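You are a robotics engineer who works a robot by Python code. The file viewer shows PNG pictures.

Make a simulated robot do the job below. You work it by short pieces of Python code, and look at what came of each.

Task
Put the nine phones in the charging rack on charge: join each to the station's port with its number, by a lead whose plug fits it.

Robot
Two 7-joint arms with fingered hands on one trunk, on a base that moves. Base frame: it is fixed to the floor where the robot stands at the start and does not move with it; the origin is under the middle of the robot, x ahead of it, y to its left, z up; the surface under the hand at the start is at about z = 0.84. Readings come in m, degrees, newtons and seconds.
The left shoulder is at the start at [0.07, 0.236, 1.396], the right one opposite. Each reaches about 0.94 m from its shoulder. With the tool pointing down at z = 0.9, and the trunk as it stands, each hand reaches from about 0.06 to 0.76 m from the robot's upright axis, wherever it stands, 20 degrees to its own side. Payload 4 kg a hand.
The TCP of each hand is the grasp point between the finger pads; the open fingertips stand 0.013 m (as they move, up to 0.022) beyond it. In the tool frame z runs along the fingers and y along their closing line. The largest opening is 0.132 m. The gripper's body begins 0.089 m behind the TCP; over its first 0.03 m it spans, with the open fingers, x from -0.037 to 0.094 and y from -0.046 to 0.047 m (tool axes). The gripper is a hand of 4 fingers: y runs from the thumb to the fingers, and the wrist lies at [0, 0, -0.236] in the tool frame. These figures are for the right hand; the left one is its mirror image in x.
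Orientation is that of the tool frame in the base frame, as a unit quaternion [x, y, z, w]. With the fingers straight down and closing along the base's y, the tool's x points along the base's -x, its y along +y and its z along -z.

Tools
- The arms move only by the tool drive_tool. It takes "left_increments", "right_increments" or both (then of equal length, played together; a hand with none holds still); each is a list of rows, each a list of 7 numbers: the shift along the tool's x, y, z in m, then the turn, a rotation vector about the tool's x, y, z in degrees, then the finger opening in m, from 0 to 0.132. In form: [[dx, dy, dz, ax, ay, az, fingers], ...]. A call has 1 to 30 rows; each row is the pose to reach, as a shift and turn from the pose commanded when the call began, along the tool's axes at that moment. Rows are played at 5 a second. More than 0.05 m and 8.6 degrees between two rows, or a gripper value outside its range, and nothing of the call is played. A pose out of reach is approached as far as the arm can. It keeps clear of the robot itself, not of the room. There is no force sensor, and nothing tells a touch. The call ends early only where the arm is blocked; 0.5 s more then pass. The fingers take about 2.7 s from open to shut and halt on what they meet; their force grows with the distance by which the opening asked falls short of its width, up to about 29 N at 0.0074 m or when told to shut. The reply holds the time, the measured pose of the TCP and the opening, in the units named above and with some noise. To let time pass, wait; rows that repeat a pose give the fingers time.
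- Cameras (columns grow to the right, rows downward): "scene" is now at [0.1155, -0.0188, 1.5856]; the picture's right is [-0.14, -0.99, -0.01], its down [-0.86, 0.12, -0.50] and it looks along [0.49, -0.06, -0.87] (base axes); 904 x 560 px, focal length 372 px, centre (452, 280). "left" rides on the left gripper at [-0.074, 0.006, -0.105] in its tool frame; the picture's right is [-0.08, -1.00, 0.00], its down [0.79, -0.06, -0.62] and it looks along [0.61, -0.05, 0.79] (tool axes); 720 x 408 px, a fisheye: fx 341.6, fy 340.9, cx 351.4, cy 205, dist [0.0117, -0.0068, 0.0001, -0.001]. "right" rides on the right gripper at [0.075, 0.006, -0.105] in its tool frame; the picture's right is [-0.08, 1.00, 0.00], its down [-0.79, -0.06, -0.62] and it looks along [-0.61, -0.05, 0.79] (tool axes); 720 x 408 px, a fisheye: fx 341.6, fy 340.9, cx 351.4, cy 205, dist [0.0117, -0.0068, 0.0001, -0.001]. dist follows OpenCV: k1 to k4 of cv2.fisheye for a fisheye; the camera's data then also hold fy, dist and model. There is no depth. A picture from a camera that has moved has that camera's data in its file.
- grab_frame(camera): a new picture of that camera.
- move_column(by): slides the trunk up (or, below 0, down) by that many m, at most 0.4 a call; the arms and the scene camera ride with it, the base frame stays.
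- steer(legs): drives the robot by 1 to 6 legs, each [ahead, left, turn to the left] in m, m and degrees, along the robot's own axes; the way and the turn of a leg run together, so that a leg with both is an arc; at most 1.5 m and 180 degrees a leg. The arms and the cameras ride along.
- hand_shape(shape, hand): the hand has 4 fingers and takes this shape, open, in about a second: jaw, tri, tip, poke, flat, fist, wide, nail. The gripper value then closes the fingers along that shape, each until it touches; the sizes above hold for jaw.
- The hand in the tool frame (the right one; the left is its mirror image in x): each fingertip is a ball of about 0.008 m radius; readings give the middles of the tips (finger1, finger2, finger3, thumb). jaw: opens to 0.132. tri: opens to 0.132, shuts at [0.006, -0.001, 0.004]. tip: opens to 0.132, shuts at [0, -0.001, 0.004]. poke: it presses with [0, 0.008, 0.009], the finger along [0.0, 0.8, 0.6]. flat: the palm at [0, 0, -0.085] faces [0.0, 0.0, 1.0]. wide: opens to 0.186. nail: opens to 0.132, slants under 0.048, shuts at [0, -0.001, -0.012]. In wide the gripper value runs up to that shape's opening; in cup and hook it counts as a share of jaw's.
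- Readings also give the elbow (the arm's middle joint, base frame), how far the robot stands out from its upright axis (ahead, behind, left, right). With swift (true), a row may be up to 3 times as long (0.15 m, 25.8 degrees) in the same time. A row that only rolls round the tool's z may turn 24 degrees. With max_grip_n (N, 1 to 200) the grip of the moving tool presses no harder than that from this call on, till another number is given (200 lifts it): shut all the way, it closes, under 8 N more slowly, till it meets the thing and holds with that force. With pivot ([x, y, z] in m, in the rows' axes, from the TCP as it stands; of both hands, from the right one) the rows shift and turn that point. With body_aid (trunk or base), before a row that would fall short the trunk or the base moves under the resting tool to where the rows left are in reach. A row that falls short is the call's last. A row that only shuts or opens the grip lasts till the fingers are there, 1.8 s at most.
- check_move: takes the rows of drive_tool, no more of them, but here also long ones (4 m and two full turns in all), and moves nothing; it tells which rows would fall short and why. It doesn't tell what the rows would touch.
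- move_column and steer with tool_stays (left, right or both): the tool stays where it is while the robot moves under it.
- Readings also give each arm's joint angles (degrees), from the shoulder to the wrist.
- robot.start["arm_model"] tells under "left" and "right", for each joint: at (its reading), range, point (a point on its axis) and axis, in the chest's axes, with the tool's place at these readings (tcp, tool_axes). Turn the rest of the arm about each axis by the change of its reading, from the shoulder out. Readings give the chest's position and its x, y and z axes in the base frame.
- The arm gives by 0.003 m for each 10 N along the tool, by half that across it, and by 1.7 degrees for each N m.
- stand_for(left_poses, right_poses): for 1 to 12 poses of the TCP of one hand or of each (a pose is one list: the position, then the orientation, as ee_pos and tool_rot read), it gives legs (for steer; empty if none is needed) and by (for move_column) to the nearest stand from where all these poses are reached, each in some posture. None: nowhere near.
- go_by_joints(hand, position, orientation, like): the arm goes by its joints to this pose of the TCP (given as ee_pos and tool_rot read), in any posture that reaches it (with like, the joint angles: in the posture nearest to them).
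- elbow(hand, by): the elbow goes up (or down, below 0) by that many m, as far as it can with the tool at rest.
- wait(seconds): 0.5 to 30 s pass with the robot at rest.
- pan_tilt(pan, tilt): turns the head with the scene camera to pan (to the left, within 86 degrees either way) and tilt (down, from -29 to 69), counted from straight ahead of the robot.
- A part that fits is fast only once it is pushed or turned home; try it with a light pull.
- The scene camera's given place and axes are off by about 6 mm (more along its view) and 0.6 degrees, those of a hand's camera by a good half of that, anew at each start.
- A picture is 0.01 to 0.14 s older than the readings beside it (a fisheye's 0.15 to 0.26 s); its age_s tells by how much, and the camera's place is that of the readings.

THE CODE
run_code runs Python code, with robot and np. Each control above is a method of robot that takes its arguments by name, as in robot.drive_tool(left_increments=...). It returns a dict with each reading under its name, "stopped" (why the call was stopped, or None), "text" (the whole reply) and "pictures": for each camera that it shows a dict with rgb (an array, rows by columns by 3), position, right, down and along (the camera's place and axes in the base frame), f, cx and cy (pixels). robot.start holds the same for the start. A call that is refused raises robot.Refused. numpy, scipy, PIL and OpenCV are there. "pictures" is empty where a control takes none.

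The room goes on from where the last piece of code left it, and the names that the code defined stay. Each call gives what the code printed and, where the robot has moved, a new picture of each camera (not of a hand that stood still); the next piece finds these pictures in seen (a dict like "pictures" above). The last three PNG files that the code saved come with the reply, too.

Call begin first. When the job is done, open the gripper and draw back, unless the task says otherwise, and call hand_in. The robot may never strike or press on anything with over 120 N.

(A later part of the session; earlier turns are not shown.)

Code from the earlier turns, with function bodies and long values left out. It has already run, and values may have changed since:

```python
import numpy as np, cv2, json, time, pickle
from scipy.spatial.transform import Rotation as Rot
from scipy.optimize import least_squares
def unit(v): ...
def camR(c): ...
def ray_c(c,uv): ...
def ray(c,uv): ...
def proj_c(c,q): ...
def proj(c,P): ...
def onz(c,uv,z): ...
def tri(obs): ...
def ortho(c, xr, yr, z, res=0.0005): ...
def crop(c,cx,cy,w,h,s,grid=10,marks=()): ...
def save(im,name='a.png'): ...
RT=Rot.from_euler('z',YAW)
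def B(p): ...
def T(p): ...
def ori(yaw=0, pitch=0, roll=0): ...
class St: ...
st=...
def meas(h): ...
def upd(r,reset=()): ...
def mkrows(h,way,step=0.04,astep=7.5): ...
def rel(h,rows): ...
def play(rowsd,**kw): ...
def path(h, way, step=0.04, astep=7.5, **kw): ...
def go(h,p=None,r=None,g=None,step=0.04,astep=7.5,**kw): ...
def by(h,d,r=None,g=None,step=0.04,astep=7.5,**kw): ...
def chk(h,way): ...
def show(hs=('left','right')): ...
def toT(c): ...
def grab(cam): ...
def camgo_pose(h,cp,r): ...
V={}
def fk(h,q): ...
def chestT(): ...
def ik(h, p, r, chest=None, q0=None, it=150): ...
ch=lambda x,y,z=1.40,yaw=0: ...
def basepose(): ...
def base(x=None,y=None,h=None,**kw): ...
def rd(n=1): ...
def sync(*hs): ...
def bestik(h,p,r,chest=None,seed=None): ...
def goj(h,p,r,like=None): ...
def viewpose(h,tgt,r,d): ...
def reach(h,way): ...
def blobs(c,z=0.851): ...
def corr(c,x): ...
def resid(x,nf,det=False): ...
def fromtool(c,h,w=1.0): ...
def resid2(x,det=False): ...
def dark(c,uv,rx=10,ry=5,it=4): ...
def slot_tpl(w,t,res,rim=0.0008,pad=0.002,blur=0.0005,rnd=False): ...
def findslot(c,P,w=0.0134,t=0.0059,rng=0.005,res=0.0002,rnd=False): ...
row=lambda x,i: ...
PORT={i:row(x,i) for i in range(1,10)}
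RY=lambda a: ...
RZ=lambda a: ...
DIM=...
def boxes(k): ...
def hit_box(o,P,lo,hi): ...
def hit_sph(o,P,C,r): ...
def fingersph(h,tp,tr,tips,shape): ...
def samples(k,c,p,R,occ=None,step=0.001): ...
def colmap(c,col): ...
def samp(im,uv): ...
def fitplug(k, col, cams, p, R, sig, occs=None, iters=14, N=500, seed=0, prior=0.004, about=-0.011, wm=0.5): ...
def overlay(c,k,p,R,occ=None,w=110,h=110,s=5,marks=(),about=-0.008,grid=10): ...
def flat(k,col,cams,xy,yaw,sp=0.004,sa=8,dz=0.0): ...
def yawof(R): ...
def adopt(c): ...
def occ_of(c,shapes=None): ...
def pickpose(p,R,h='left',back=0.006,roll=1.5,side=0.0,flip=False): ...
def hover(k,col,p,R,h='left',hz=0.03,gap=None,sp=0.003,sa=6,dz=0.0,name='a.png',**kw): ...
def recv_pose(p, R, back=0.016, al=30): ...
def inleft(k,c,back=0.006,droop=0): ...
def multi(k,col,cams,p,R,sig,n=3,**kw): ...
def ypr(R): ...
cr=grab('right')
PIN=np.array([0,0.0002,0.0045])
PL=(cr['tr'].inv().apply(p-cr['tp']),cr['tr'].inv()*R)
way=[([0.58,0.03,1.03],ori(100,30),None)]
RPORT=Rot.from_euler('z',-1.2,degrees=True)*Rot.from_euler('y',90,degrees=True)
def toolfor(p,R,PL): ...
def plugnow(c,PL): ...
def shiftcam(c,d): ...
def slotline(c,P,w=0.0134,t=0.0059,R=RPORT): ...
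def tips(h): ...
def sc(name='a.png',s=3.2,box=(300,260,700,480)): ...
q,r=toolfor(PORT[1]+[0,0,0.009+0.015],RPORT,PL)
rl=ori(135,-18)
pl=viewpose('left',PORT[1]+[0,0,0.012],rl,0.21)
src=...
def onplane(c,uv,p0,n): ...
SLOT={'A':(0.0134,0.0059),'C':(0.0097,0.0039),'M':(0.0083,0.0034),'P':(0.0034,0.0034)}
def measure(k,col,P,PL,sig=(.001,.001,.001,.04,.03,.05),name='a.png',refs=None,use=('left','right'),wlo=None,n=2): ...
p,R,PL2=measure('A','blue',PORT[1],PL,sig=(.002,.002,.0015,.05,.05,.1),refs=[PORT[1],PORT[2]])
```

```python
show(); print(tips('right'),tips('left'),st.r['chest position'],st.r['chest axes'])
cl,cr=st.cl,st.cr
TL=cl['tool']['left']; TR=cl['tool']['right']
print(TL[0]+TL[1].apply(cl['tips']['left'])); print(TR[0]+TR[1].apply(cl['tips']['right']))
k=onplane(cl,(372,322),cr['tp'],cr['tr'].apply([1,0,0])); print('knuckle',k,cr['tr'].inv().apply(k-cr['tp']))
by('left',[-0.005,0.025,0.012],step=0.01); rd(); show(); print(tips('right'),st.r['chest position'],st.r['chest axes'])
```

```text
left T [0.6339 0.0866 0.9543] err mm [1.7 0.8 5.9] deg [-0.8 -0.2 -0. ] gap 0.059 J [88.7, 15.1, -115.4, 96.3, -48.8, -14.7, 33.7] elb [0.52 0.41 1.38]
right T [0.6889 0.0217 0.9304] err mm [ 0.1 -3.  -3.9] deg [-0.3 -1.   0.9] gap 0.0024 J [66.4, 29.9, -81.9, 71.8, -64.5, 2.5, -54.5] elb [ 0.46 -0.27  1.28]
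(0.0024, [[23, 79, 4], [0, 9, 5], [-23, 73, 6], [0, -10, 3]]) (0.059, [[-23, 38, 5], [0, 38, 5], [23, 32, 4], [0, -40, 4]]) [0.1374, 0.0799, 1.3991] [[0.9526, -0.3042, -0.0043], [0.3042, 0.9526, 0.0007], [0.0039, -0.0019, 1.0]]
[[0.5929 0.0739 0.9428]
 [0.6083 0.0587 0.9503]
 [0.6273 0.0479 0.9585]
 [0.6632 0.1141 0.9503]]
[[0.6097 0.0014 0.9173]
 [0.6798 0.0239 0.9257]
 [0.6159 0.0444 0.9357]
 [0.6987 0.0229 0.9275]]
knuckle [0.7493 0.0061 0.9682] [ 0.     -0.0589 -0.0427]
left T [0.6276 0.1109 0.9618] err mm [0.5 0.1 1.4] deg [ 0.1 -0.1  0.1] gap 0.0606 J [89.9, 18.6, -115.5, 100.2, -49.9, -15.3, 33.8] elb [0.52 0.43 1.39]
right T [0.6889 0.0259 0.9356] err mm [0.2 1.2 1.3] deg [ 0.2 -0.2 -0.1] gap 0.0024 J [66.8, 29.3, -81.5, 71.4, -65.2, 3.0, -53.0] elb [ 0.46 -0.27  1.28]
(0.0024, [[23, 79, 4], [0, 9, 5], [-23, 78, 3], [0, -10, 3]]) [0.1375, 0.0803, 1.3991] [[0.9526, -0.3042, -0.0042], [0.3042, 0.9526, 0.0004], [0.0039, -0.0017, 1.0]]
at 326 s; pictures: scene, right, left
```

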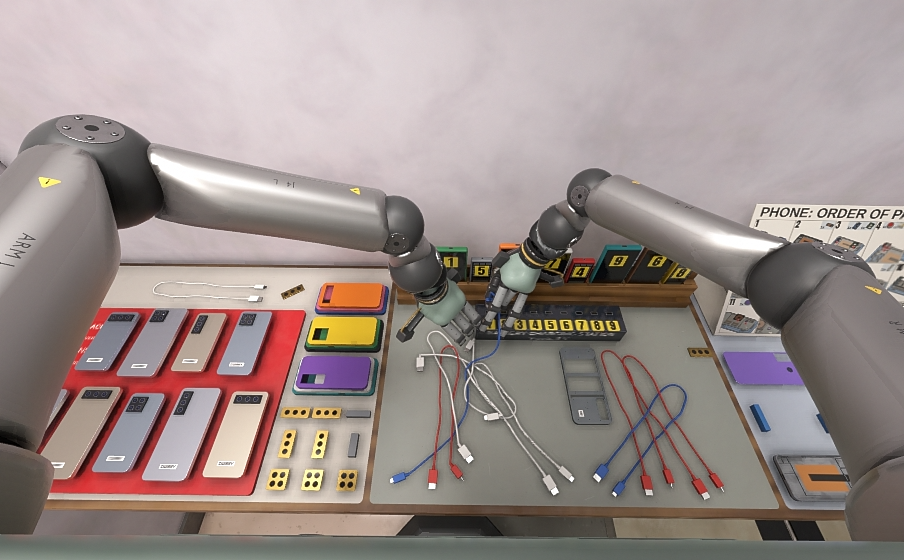

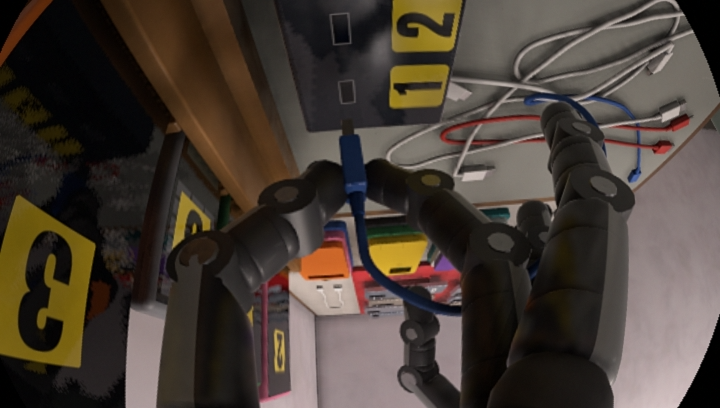

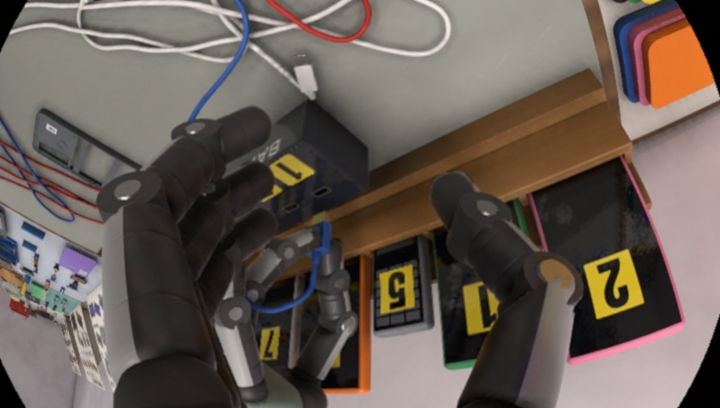

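```python
src=r'''
def measure(k,col,P,PL,sig=(.001,.001,.001,.04,.03,.05),name='a.png',refs=None,use=('left','right'),wlo=None,n=2,cams=None,keep=None):
    if cams is None: rd(); cams=[grab(h) for h in ('left','right')]
    w,t=SLOT[k]; D=[]
    for c in cams:
        ds=[]
        for Pq in (refs or [P]):
            Q,s=(findslot(c,Pq,w,t,rng=0.004) if k=='A' else findsock(c,Pq,k))
            if s>0.65: ds.append(Pq-Q)
        D.append(np.median(ds,0) if ds else None); print(c['name'],len(ds),None if not ds else np.round(D[-1]*1000,1),end='; ')
    # camera shifts: a common part and a part each
    def f(x):
        o=[x[:3]/0.0015,x[3:]/0.0006]
        for i,c in enumerate(cams):
            if D[i] is not None:
                u=unit(P-c['position']); e=x[:3]+x[3+3*i:6+3*i]-D[i]; o.append((e-u*(u@e))/0.00005)
        return np.concatenate(o)
    x=least_squares(f,np.zeros(9),x_scale=1e-3).x
    out=[shiftcam(c,x[:3]+x[3+3*i:6+3*i]) for i,c in enumerate(cams)]; print('common',np.round(x[:3]*1000,1))
    for c in out:
        if wlo: c['wlo']=wlo
    cl,cr=out; p,R=plugnow(cr,PL)
    p,R,s=multi(k,col,[c for c in out if c['name'] in use],p,R,sig,n=n,about=-0.008)
    tip=p+R.apply([DIM[k]['l'],0,0]); e=(R*RPORT.inv()).as_rotvec(degrees=True)
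    PL2=(cr['tr'].inv().apply(p-cr['tp']),cr['tr'].inv()*R)
    print('score %.2f'%s,'tip-port mm',np.round((tip-P)*1000,2),'rot err',np.round(e,1),'PL',np.round(PL2[0]*1000,1),np.round((PL2[1]*PL[1].inv()).as_rotvec(degrees=True),1))
    if name: save(np.hstack([overlay(c,k,p,R,occ_of(c),w=ww,h=ww,s=540/ww,marks=[slotline(c,P,w,t)],about=0.0) for c,ww in ((cl,90),(cr,135))]),name)
    st.cl,st.cr=cl,cr
    return p,R,PL2
def align(k,P,p,R,hz,rot=1.0,Rt=None,h='right',**kw):
    # move the plug, now at (p,R), so that its tip stands hz over P
    Rt=RPORT if Rt is None else Rt
    dR=Rot.from_rotvec((Rt*R.inv()).as_rotvec()*rot); tip=p+R.apply([DIM[k]['l'],0,0]); tp=(st.cr if h=='right' else st.cl)['tp']
    new=P+[0,0,hz]+dR.apply(tp-tip)
    return by(h,new-tp,RT*dR*RT.inv()*st.cmd[h][1],step=0.01,**kw)
'''
open('lib12.py','a').write(src); exec(src)
p,R,PL=measure('A','blue',PORT[1],(PL2[0]+[-0.001,0,0.0015],PL2[1]),sig=(.002,.002,.001,.05,.05,.08),refs=[PORT[1],PORT[2]],name=None)
align('A',PORT[1],p,R,0.007)
p,R,PL=measure('A','blue',PORT[1],PL,refs=[PORT[1],PORT[2]])
```

```text
left 2 [ 2.9 -1.9  0. ]; right 2 [1.3 3.3 0. ]; common [0.9 0.6 2.2]
score 2.05 tip-port mm [ 0.45  0.17 20.96] rot err [-2.3 -3.   0.5] PL [ 8.4  0.1 17.7] [0.2 7.5 0.1]
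left 2 [ 2.7 -2.1  0. ]; right 1 [0.4 3.  0. ]; common [0.4 0.2 2. ]
score 1.93 tip-port mm [-1.54  0.44  6.1 ] rot err [ 0.5  0.2 -0.5] PL [ 8.5 -0.  17.7] [ 0.4 -0.4  0.5]
at 328 s; pictures: scene, right, a.png
```

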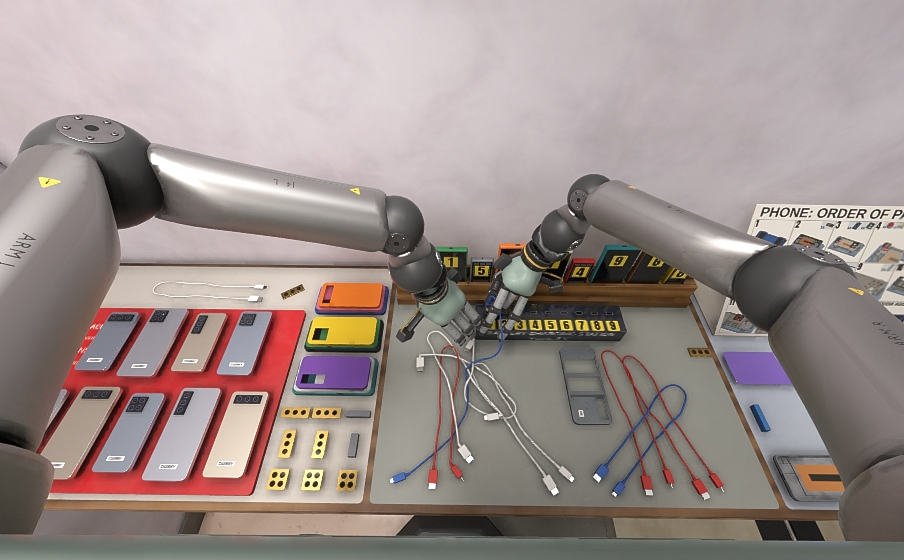

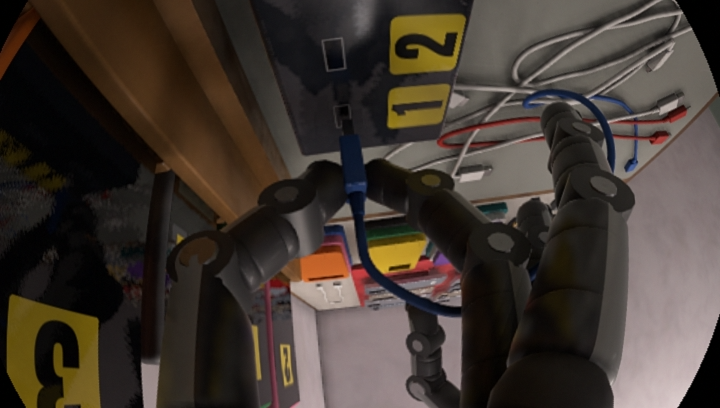

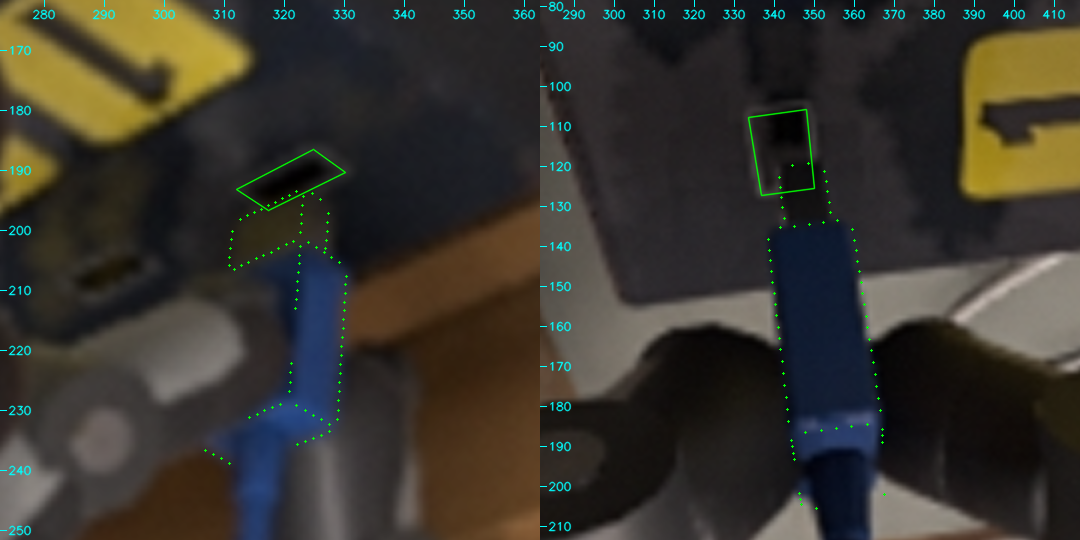

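```python
align('A',PORT[1],p,R,0.003,rot=0)
p,R,PL=measure('A','blue',PORT[1],PL,refs=[PORT[1],PORT[2]]); show('right')
```

```text
left 2 [ 2.6 -1.8  0. ]; right 1 [0.3 2.9 0. ]; common [0.4 0.3 1.8]
score 1.89 tip-port mm [ 0.8  -0.15  3.56] rot err [ 1.4  0.  -1.3] PL [ 8.5 -0.2 17.4] [ 0.5 -0.9  0.6]
right T [0.6923 0.0256 0.9181] err mm [0.9 2.8 0.9] deg [0.3 0.2 0.1] gap 0.0024 J [65.9, 26.9, -82.1, 63.8, -65.2, 8.3, -56.5] elb [ 0.46 -0.25  1.27]
at 329 s; pictures: scene, a.png
```

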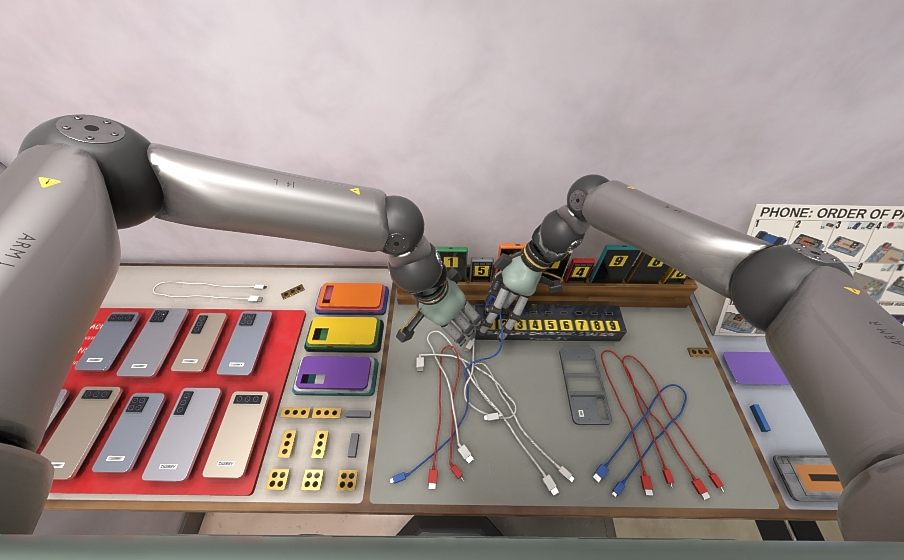

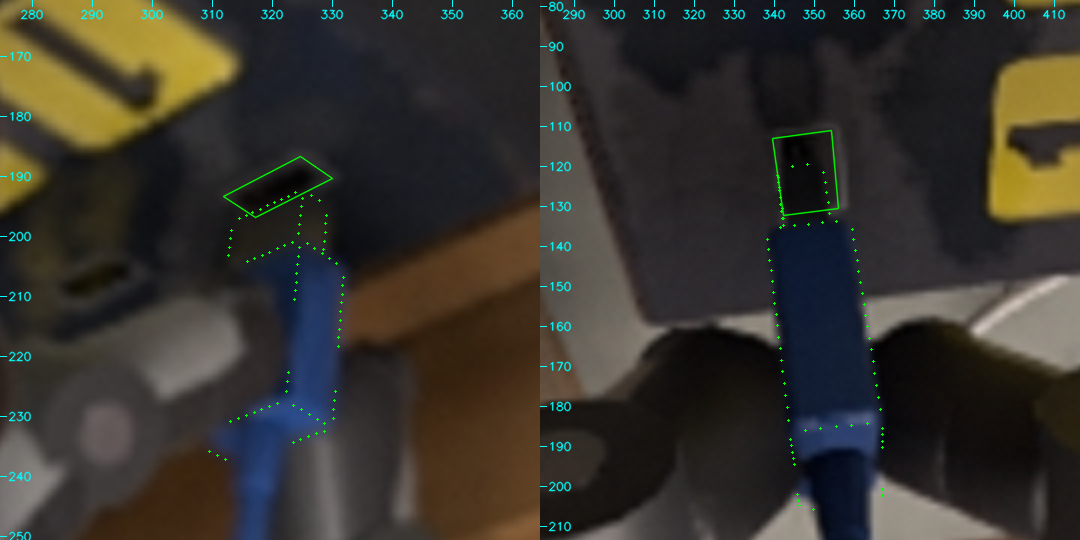

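```python
by('right',[-0.0007,0.0001,-0.002]); 
p,R,PL=measure('A','blue',PORT[1],PL,refs=[PORT[2]],name=None); show('right')
by('right',[0,0,-0.0045],step=0.0015)
p,R,PL=measure('A','blue',PORT[1],PL,refs=[PORT[2]]); show('right')
```

```text
left 0 None; right 1 [0.6 2.5 0. ]; common [0.5 0.7 1. ]
score 2.10 tip-port mm [-0.19  0.62 -0.24] rot err [2.3 0.1 2. ] PL [ 8.1  0.2 18.6] [-1.6 -0.7 -3. ]
right T [0.6924 0.024  0.9159] err mm [1.8 1.  0.7] deg [0.3 0.2 0.1] gap 0.0024 J [65.7, 27.0, -82.2, 63.8, -65.0, 8.2, -56.7] elb [ 0.46 -0.25  1.27]
left 0 None; right 1 [1.3 3.5 0. ]; common [1.1 1.  1.4]
score 2.04 tip-port mm [ 0.06  1.84 -1.7 ] rot err [ 5.3  1.5 -2.5] PL [ 7.1  0.2 18.7] [ 0.5 -3.2  4.5]
right T [0.6919 0.0239 0.9133] err mm [1.3 1.  2.6] deg [0.3 0.  0. ] gap 0.003 J [65.6, 26.6, -82.4, 62.9, -64.8, 8.6, -57.1] elb [ 0.46 -0.25  1.27]
at 331 s; pictures: scene, right, a.png
```

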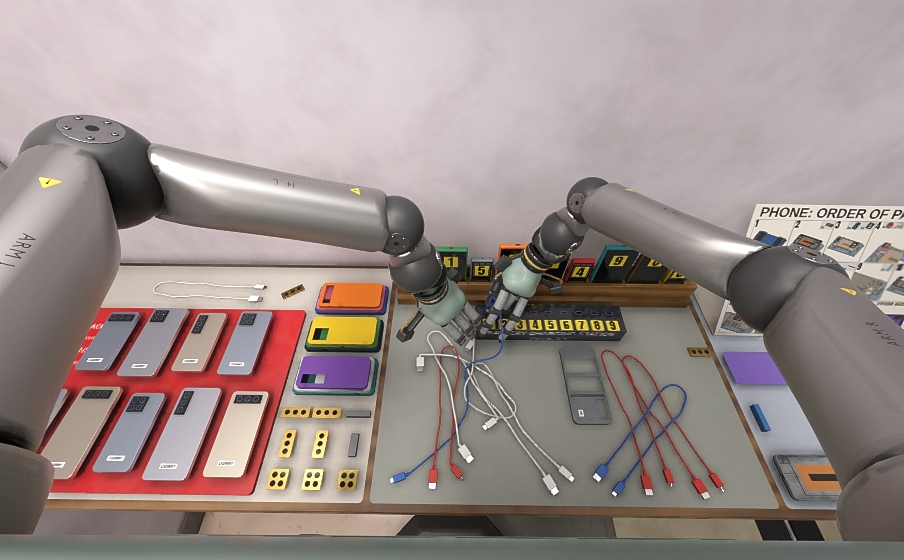

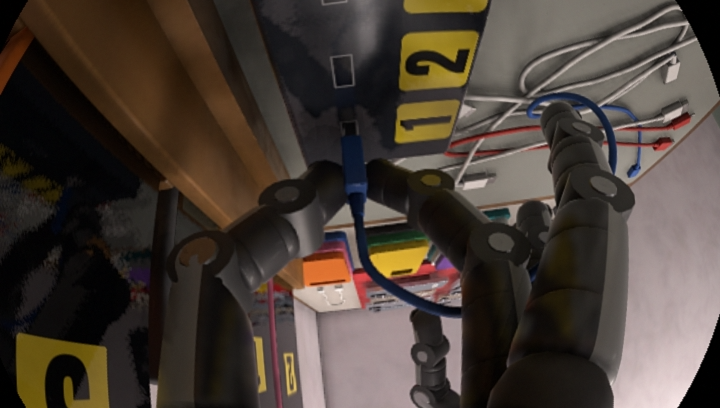

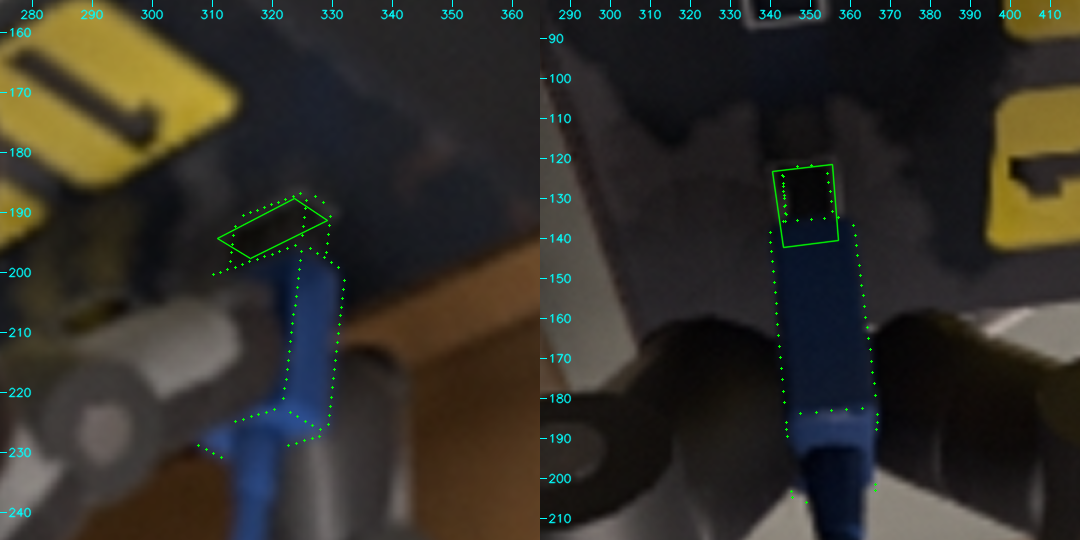

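```python
s_=open('lib12.py').read()
i=s_.rindex('def measure'); j=s_.rindex('def align')
m=s_[i:].replace("D.append(np.median(ds,0) if ds else None);","st.D[c['name']]=np.median(ds,0) if ds else st.D.get(c['name']); D.append(st.D[c['name']]);")
open('lib12.py','w').write(s_[:s_.index('def measure')]+m); exec(m)
st.D={'left':np.array([0.0026,-0.0018,0])}
rd(); cams=[grab(h,3) for h in ('left','right')]
p,R,PL=measure('A','blue',PORT[1],PL,refs=[PORT[2]],cams=cams,n=4); show('right')
g=lambda o:(np.sqrt(o/255.)*255).astype(np.uint8)
save(np.hstack([g(crop(cams[0],320,200,70,70,8)),g(crop(cams[1],349,130,70,70,8))]),'b.png')
```

```text
left 0 None; right 1 [1.3 3.4 0. ]; common [0.9 0.3 1.8]
score 2.04 tip-port mm [-0.08  0.91 -1.13] rot err [ 5.   1.3 -1.1] PL [ 7.2  0.4 18.5] [-0.4  0.5 -1.3]
right T [0.692  0.024  0.9133] err mm [1.4 1.  2.6] deg [0.3 0.  0. ] gap 0.003 J [65.6, 26.6, -82.4, 62.9, -64.8, 8.6, -57.1] elb [ 0.46 -0.25  1.27]
at 332 s; pictures: scene, a.png, b.png
```

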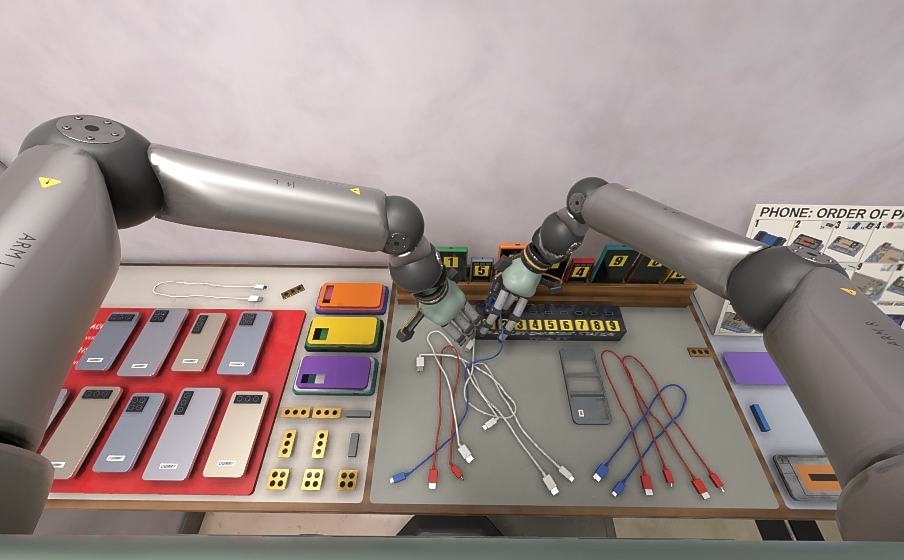

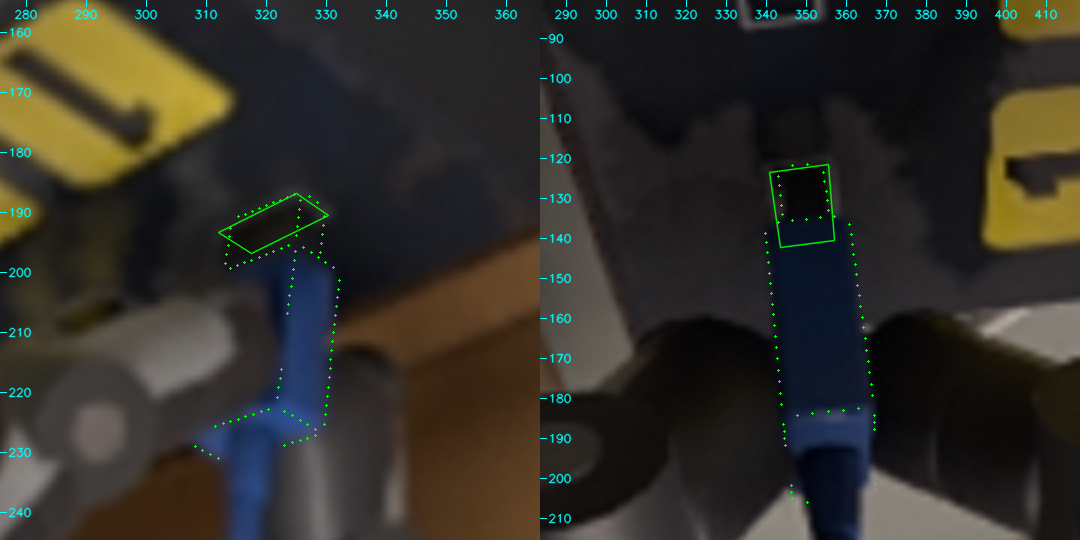

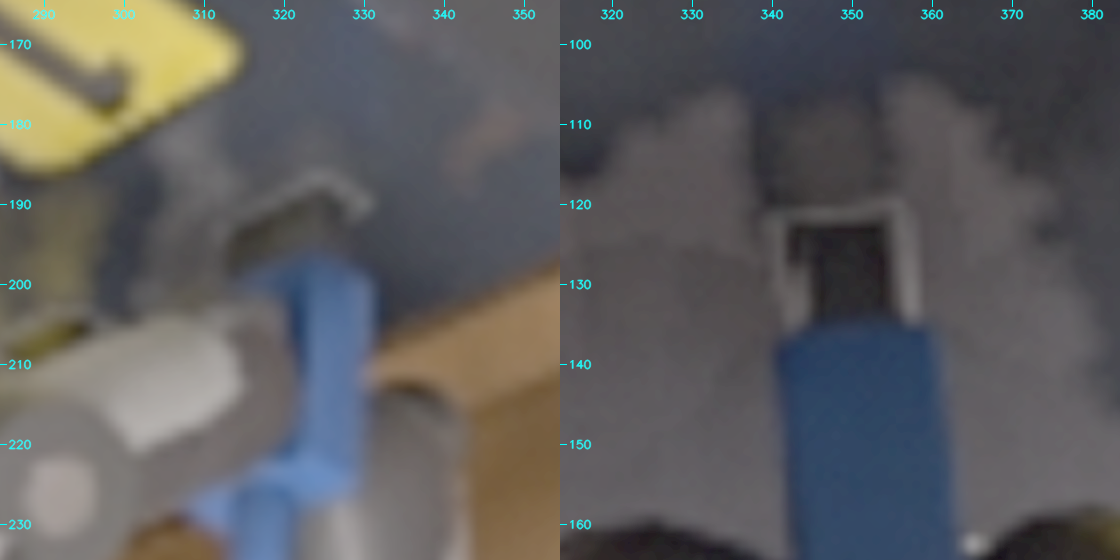

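```python
for i in range(3):
    by('right',[0,-0.0002,-0.002],max_grip_n=22); rd(); show('right')
p,R,PL=measure('A','blue',PORT[1],PL,refs=[PORT[2]],sig=(.002,.001,.001,.04,.03,.08)); print(tips('right'))
```

```text
right T [0.6923 0.0237 0.9129] err mm [1.7 0.9 4.2] deg [0.5 0.1 0. ] gap 0.0026 J [65.5, 26.4, -82.5, 62.4, -64.6, 8.8, -57.6] elb [ 0.47 -0.25  1.27]
right T [0.6922 0.0239 0.9107] err mm [1.6 1.4 4. ] deg [0.5 0.1 0. ] gap 0.0027 J [65.5, 26.4, -82.6, 62.2, -64.5, 8.9, -57.7] elb [ 0.46 -0.25  1.27]
right T [0.6915 0.0231 0.9108] err mm [0.8 0.7 6.1] deg [0.6 0.  0.2] gap 0.0027 J [65.4, 26.4, -82.6, 62.1, -64.4, 9.0, -57.9] elb [ 0.46 -0.25  1.27]
left 0 None; right 1 [0.9 2.4 0. ]; common [0.9 0.  1.5]
score 1.47 tip-port mm [ 0.02  1.61 -3.44] rot err [ 9.   2.5 -3.3] PL [ 6.2  0.6 18. ] [-0.3 -4.   2.4]
(0.0027, [[23, 79, 4], [0, 9, 5], [-23, 78, 3], [0, -9, 3]])
at 336 s; pictures: scene, right, a.png
```

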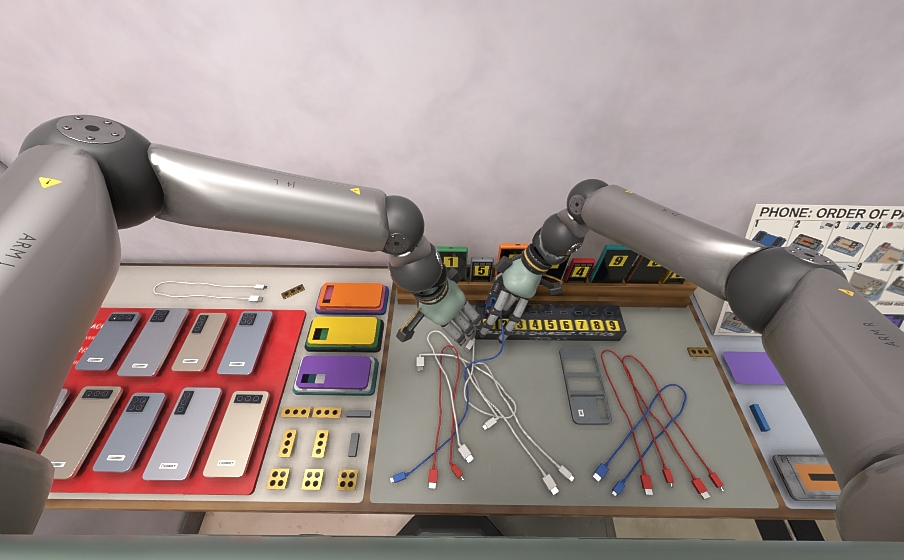

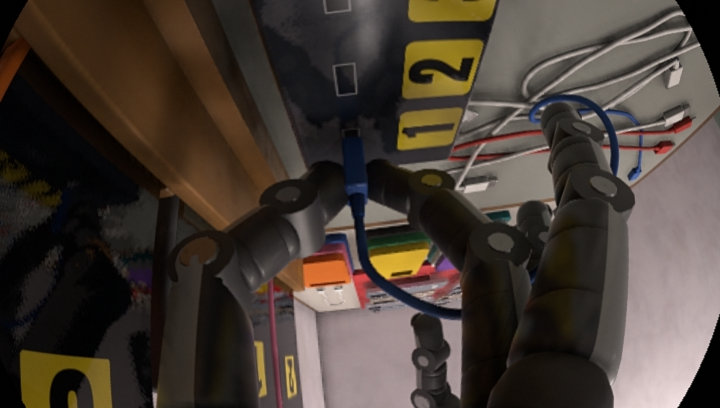

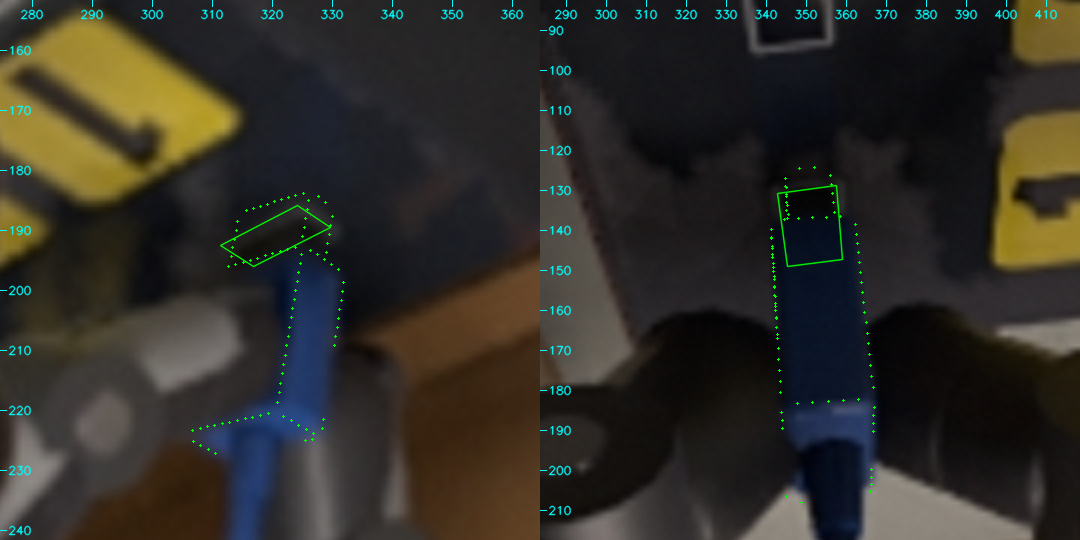

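```python
print(st.cr['tp'],'pinch',(st.cr['tp']+st.cr['tr'].apply(PIN)-PORT[1])*1000)
by('right',[-0.0005,0.003,0.0005],step=0.0015); rd(); show('right')
p,R,PL=measure('A','blue',PORT[1],PL,refs=[PORT[2]],sig=(.002,.001,.001,.04,.03,.08)); print('pinch',(st.cr['tp']+st.cr['tr'].apply(PIN)-PORT[1])*1000)
```

```text
[0.6926 0.0235 0.9121] pinch [ 1.91   -0.7909 20.2458]
right T [0.6908 0.0257 0.9101] err mm [0.6 0.3 4.9] deg [ 0.5 -0.1 -0. ] gap 0.0028 J [65.4, 26.1, -82.6, 62.1, -64.4, 8.7, -57.5] elb [ 0.46 -0.25  1.27]
left 0 None; right 1 [1.7 3.1 0. ]; common [1.3 0.1 1.7]
score 1.74 tip-port mm [ 0.2   1.47 -4.05] rot err [ 2.6  0.9 -2. ] PL [ 7.5  0.6 17.8] [ 0.9  6.3 -1.6]
pinch [ 1.8861  1.3994 20.1061]
at 337 s; pictures: scene, a.png
```

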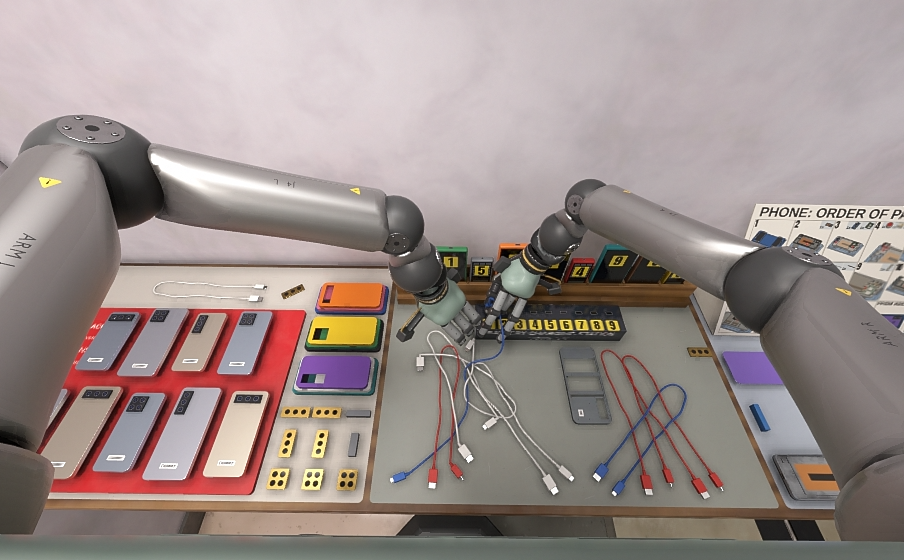

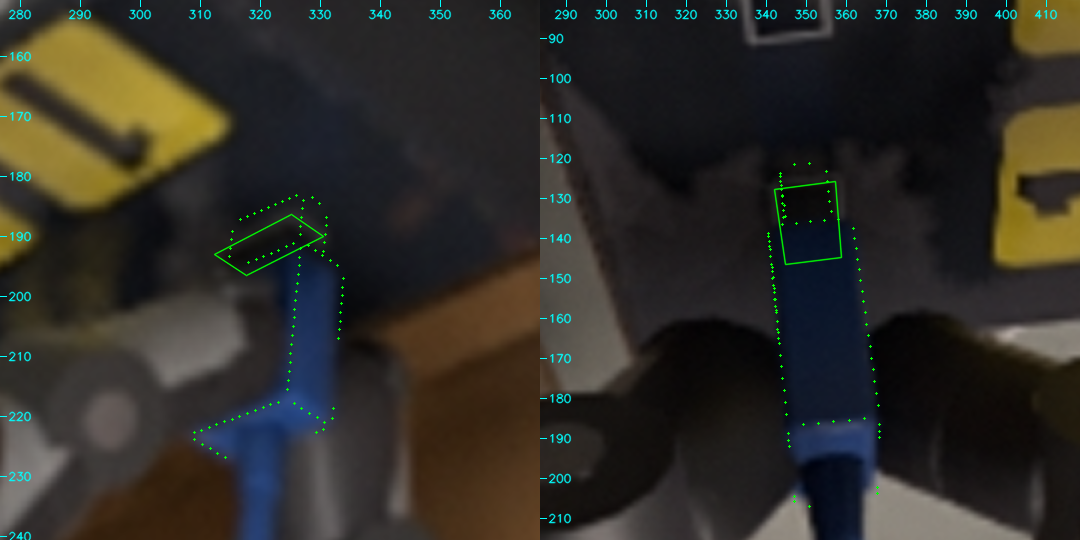

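```python
for i in range(3):
    by('right',[-0.0003,0.0002,-0.002]); rd(); show('right')
p,R,PL=measure('A','blue',PORT[1],PL,refs=[PORT[2]],sig=(.002,.001,.001,.04,.03,.08)); print('pinch',(st.cr['tp']+st.cr['tr'].apply(PIN)-PORT[1])*1000)
```

```text
right T [0.6909 0.0258 0.9096] err mm [1.1 0.3 6.4] deg [ 0.5 -0.1 -0. ] gap 0.003 J [65.4, 26.0, -82.6, 61.8, -64.3, 8.8, -57.7] elb [ 0.47 -0.25  1.26]
right T [0.6919 0.027  0.9095] err mm [2.4 1.2 8.3] deg [ 0.5 -0.1 -0. ] gap 0.003 J [65.3, 25.9, -82.7, 61.8, -64.2, 8.7, -57.7] elb [ 0.47 -0.25  1.27]
right T [0.6907 0.0256 0.9058] err mm [ 1.4 -0.4  6.6] deg [ 0.5 -0.1 -0.1] gap 0.003 J [65.0, 25.8, -82.8, 61.6, -63.9, 8.6, -57.9] elb [ 0.47 -0.24  1.26]
left 0 None; right 1 [1.7 3.4 0. ]; common [1.2 0.1 1.7]
score 1.83 tip-port mm [-0.5   1.54 -8.79] rot err [1.9 0.9 1. ] PL [ 7.6  1.1 17.5] [-1.4  1.  -2.6]
pinch [ 1.7003  1.7355 15.1637]
at 341 s; pictures: scene, right, a.png
```

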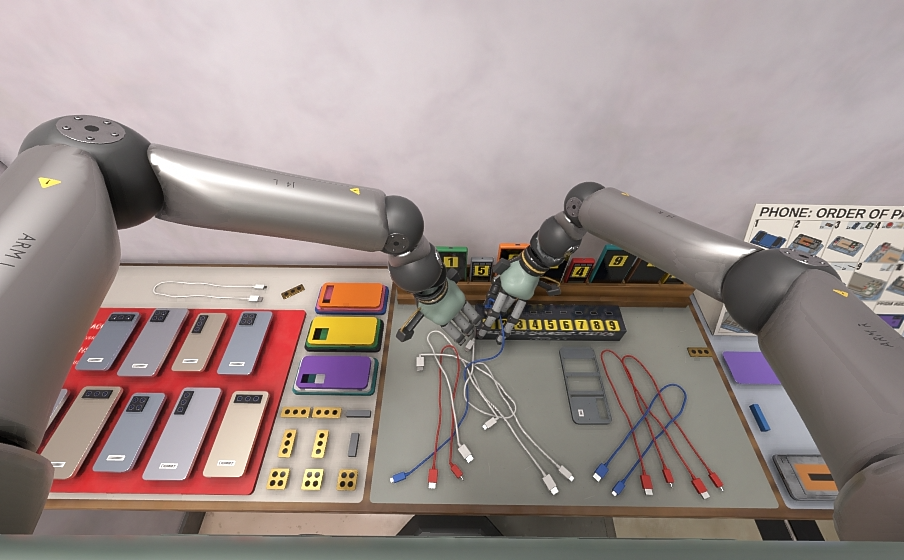

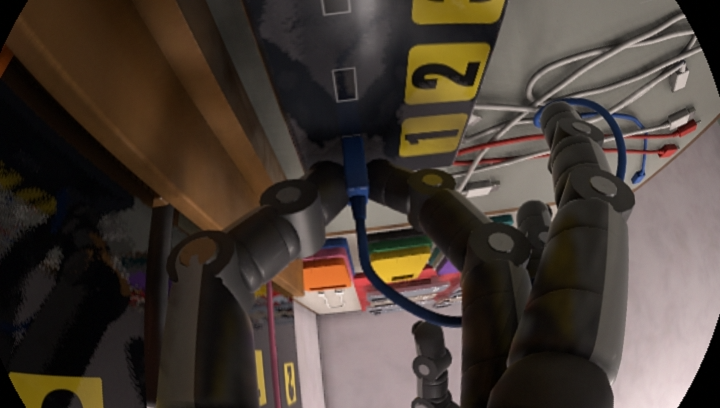

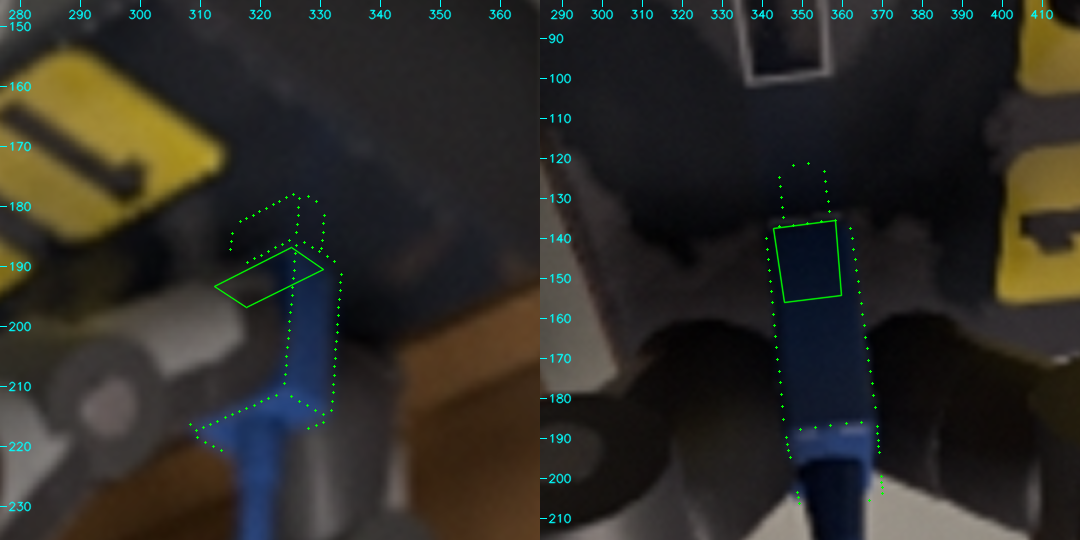

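```python
def pz(P,refs,k='A'):
    c=look('right'); w,t=SLOT[k]; Q,s=findslot(c,refs[0],w,t,rng=0.005); return c,np.round(proj(c,Q),2),round(s,2)
ims=[]
for dz in (0,-0.002,-0.002,0.005,0.004,0.003):
    if dz: by('right',[0,0,dz],step=0.002)
    c,uv,s=pz(PORT[1],[PORT[2]]); print(dz,uv,s,np.round(T(meas('right')[0]-st.cmd['right'][0])*1000,1),T(meas('right')[0])); ims.append(g(crop(c,351,150,50,120,5)))
save(np.hstack(ims))
```

```text
0 [344.91  85.06] 0.76 [ 1.4 -0.4  6.6] [0.6907 0.0256 0.9058]
-0.002 [345.04  86.46] 0.77 [3.8 0.3 7.6] [0.6931 0.0263 0.9048]
-0.002 [344.77  87.9 ] 0.79 [3.5 0.2 9.2] [0.6928 0.0262 0.9044]
0.005 [344.74  86.91] 0.78 [3.8 0.2 4.6] [0.693  0.0262 0.9048]
0.004 [343.82  86.3 ] 0.77 [-0.1 -0.9  2.4] [0.6892 0.0251 0.9066]
0.003 [342.95  84.17] 0.71 [ 1.7 -0.3 -3.3] [0.691  0.0256 0.9039]
at 348 s; pictures: scene, a.png
```

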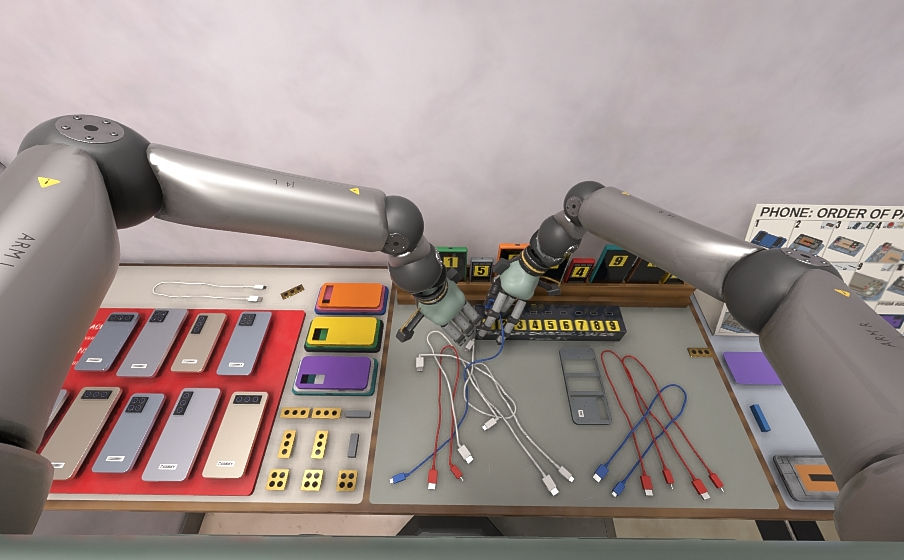

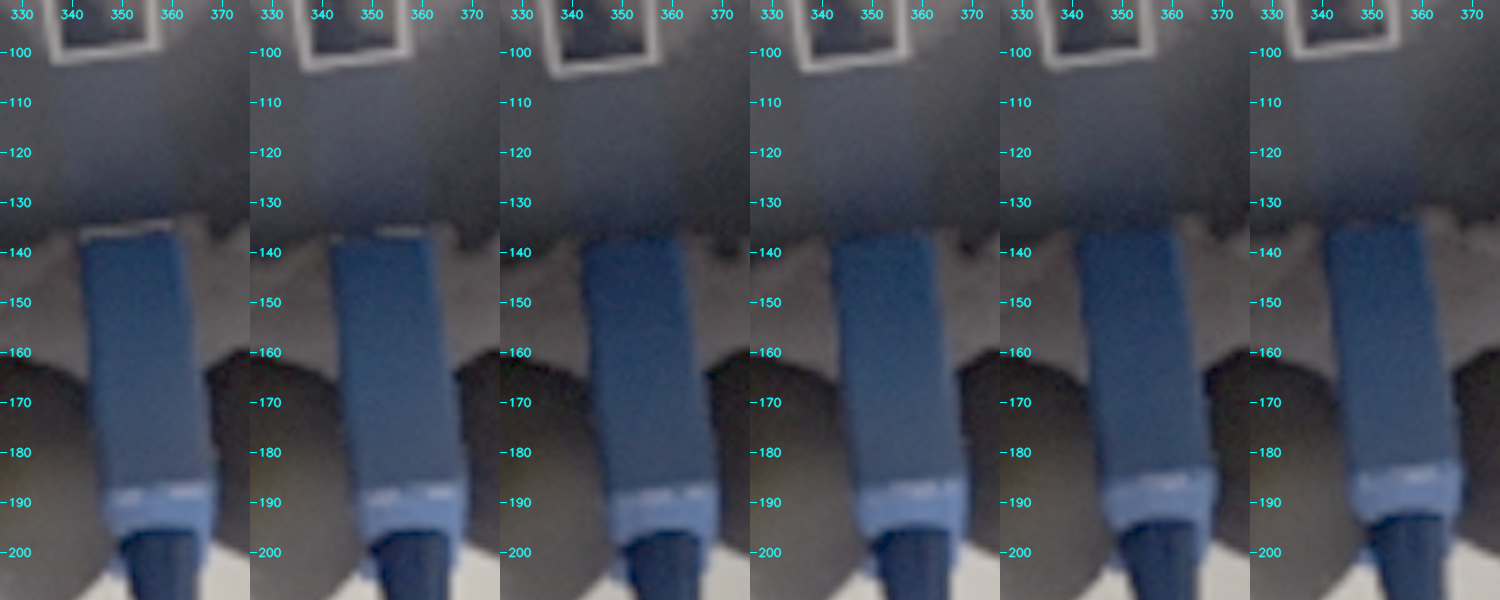

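```python
ims=[]
for dz in (-0.014,0.0105):
    by('right',[0,0,dz],step=0.002)
    c=look('right'); Q,s=findslot(c,PORT[2],rng=0.005); c=shiftcam(c,PORT[2]-Q+[0,0,0]); print(dz,s,np.round(T(meas('right')[0]-st.cmd['right'][0])*1000,1))
    ims.append(g(overlay(c,'A',PORT[1],RPORT,None,w=50,h=120,s=5,about=-0.003)))
go('right',g=0.016); rd(); print(tips('right'))
c=look('right'); Q,s=findslot(c,PORT[2],rng=0.005); c=shiftcam(c,PORT[2]-Q); ims.append(g(overlay(c,'A',PORT[1],RPORT,None,w=50,h=120,s=5,about=-0.003)))
save(np.hstack(ims))
by('right',[0,-0.025,0.012],step=0.008); show('right')
```

```text
-0.014 0.7387368679046631 [ 3.2  0.3 10. ]
0.0105 0.7919685244560242 [1.5 0.5 2.3]
(0.0157, [[24, 101, -13], [0, 16, 6], [-23, 102, -12], [0, -17, 3]])
right T [0.6911 0.0005 0.9151] err mm [ 1.8 -0.5 -0.6] deg [ 0.3 -0.  -0. ] gap 0.0137 J [65.6, 29.4, -82.1, 64.3, -65.3, 9.2, -58.3] elb [ 0.46 -0.27  1.27]
at 356 s; pictures: scene, right, a.png
```

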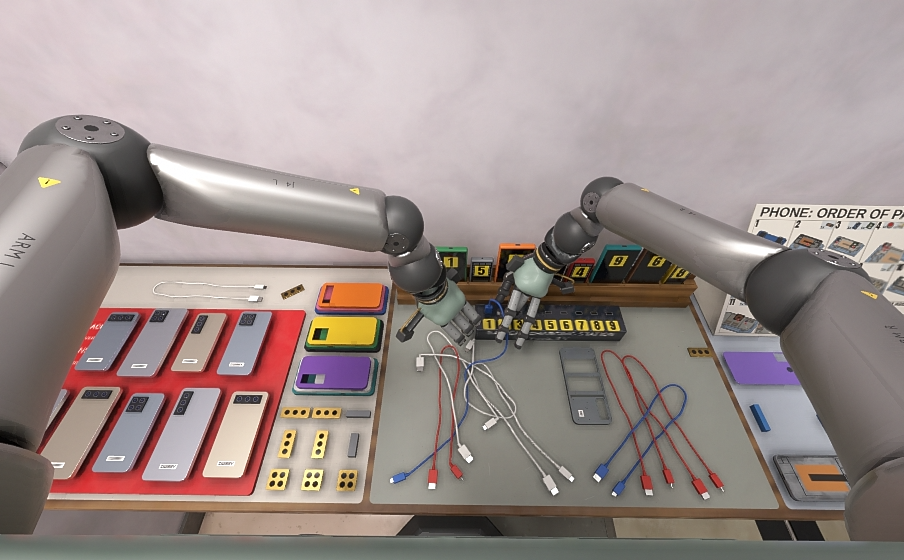

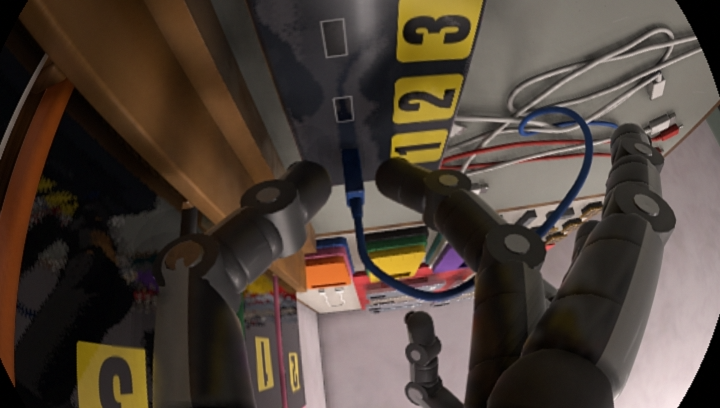

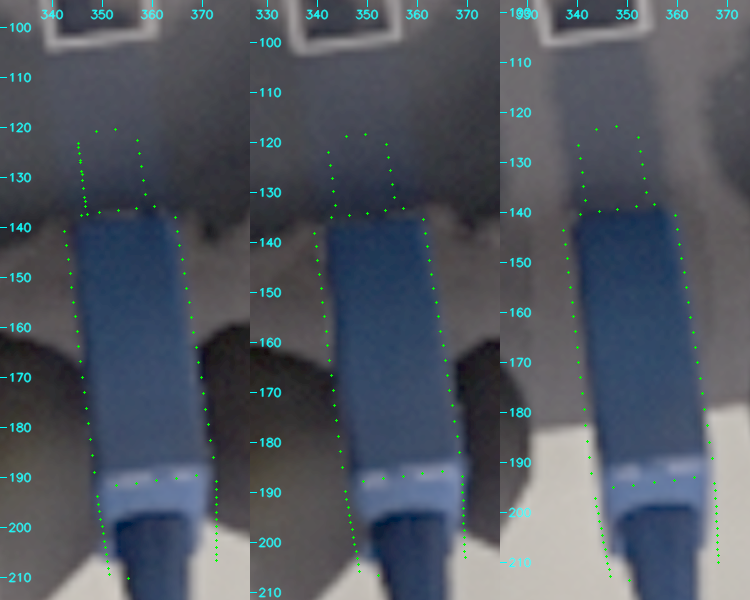

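```python
sync(); by('left',[-0.04,0.08,0.08]); by('right',[-0.02,-0.05,0.08]); 
go('right',[0.55,-0.22,1.08],ori(90,30),0.04)
print(base(0.03,0.0,0)); sync()
upd(robot.hand_shape(shape='nail',hand='left')); st.g['left']=0.132
go('left',[0.48,0.12,1.08],ori(60,10))
r=ori(0,30); go('left',camgo_pose('left',[0.55,0.06,1.16],r),r); V['e']=look('left',2); show()
def topview(c,xr,yr,res=0.0003,z=0.846,name='a.png',gs=0.02):
    o=ortho(c,xr,yr,z,res).copy()
    for x in np.arange(np.ceil(xr[0]/gs)*gs,xr[1],gs): i=int((xr[1]-x)/res); cv2.line(o,(0,i),(8,i),(0,255,255)); cv2.putText(o,'%.2f'%x,(10,i+4),0,0.4,(0,255,255),1,cv2.LINE_AA)
    for y in np.arange(np.ceil(yr[0]/gs)*gs,yr[1],gs): j=int((yr[1]-y)/res); cv2.line(o,(j,0),(j,8),(0,255,255)); cv2.putText(o,'%.2f'%y,(j-16,20),0,0.4,(0,255,255),1,cv2.LINE_AA)
    if name: save(o,name)
    return o
_=topview(V['e'],(0.34,0.70),(-0.11,0.23))
```

```text
[ 0.0282 -0.006  -0.8   ]
left T [0.5373 0.055  1.0326] err mm [-1.1  1.   0.5] deg [ 0.  -0.   0.1] gap 0.1315 J [109.8, 9.6, -129.4, 120.2, -57.9, -28.6, -73.5] elb [0.44 0.26 1.5 ]
right T [ 0.4731 -0.3417  1.0806] err mm [-0.7 -0.8  1.7] deg [ 0.  0. -0.] gap 0.0393 J [68.6, 77.3, -71.5, 106.3, -74.7, 21.2, -60.4] elb [ 0.19 -0.57  1.37]
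at 369 s; pictures: scene, right, left, a.png
```

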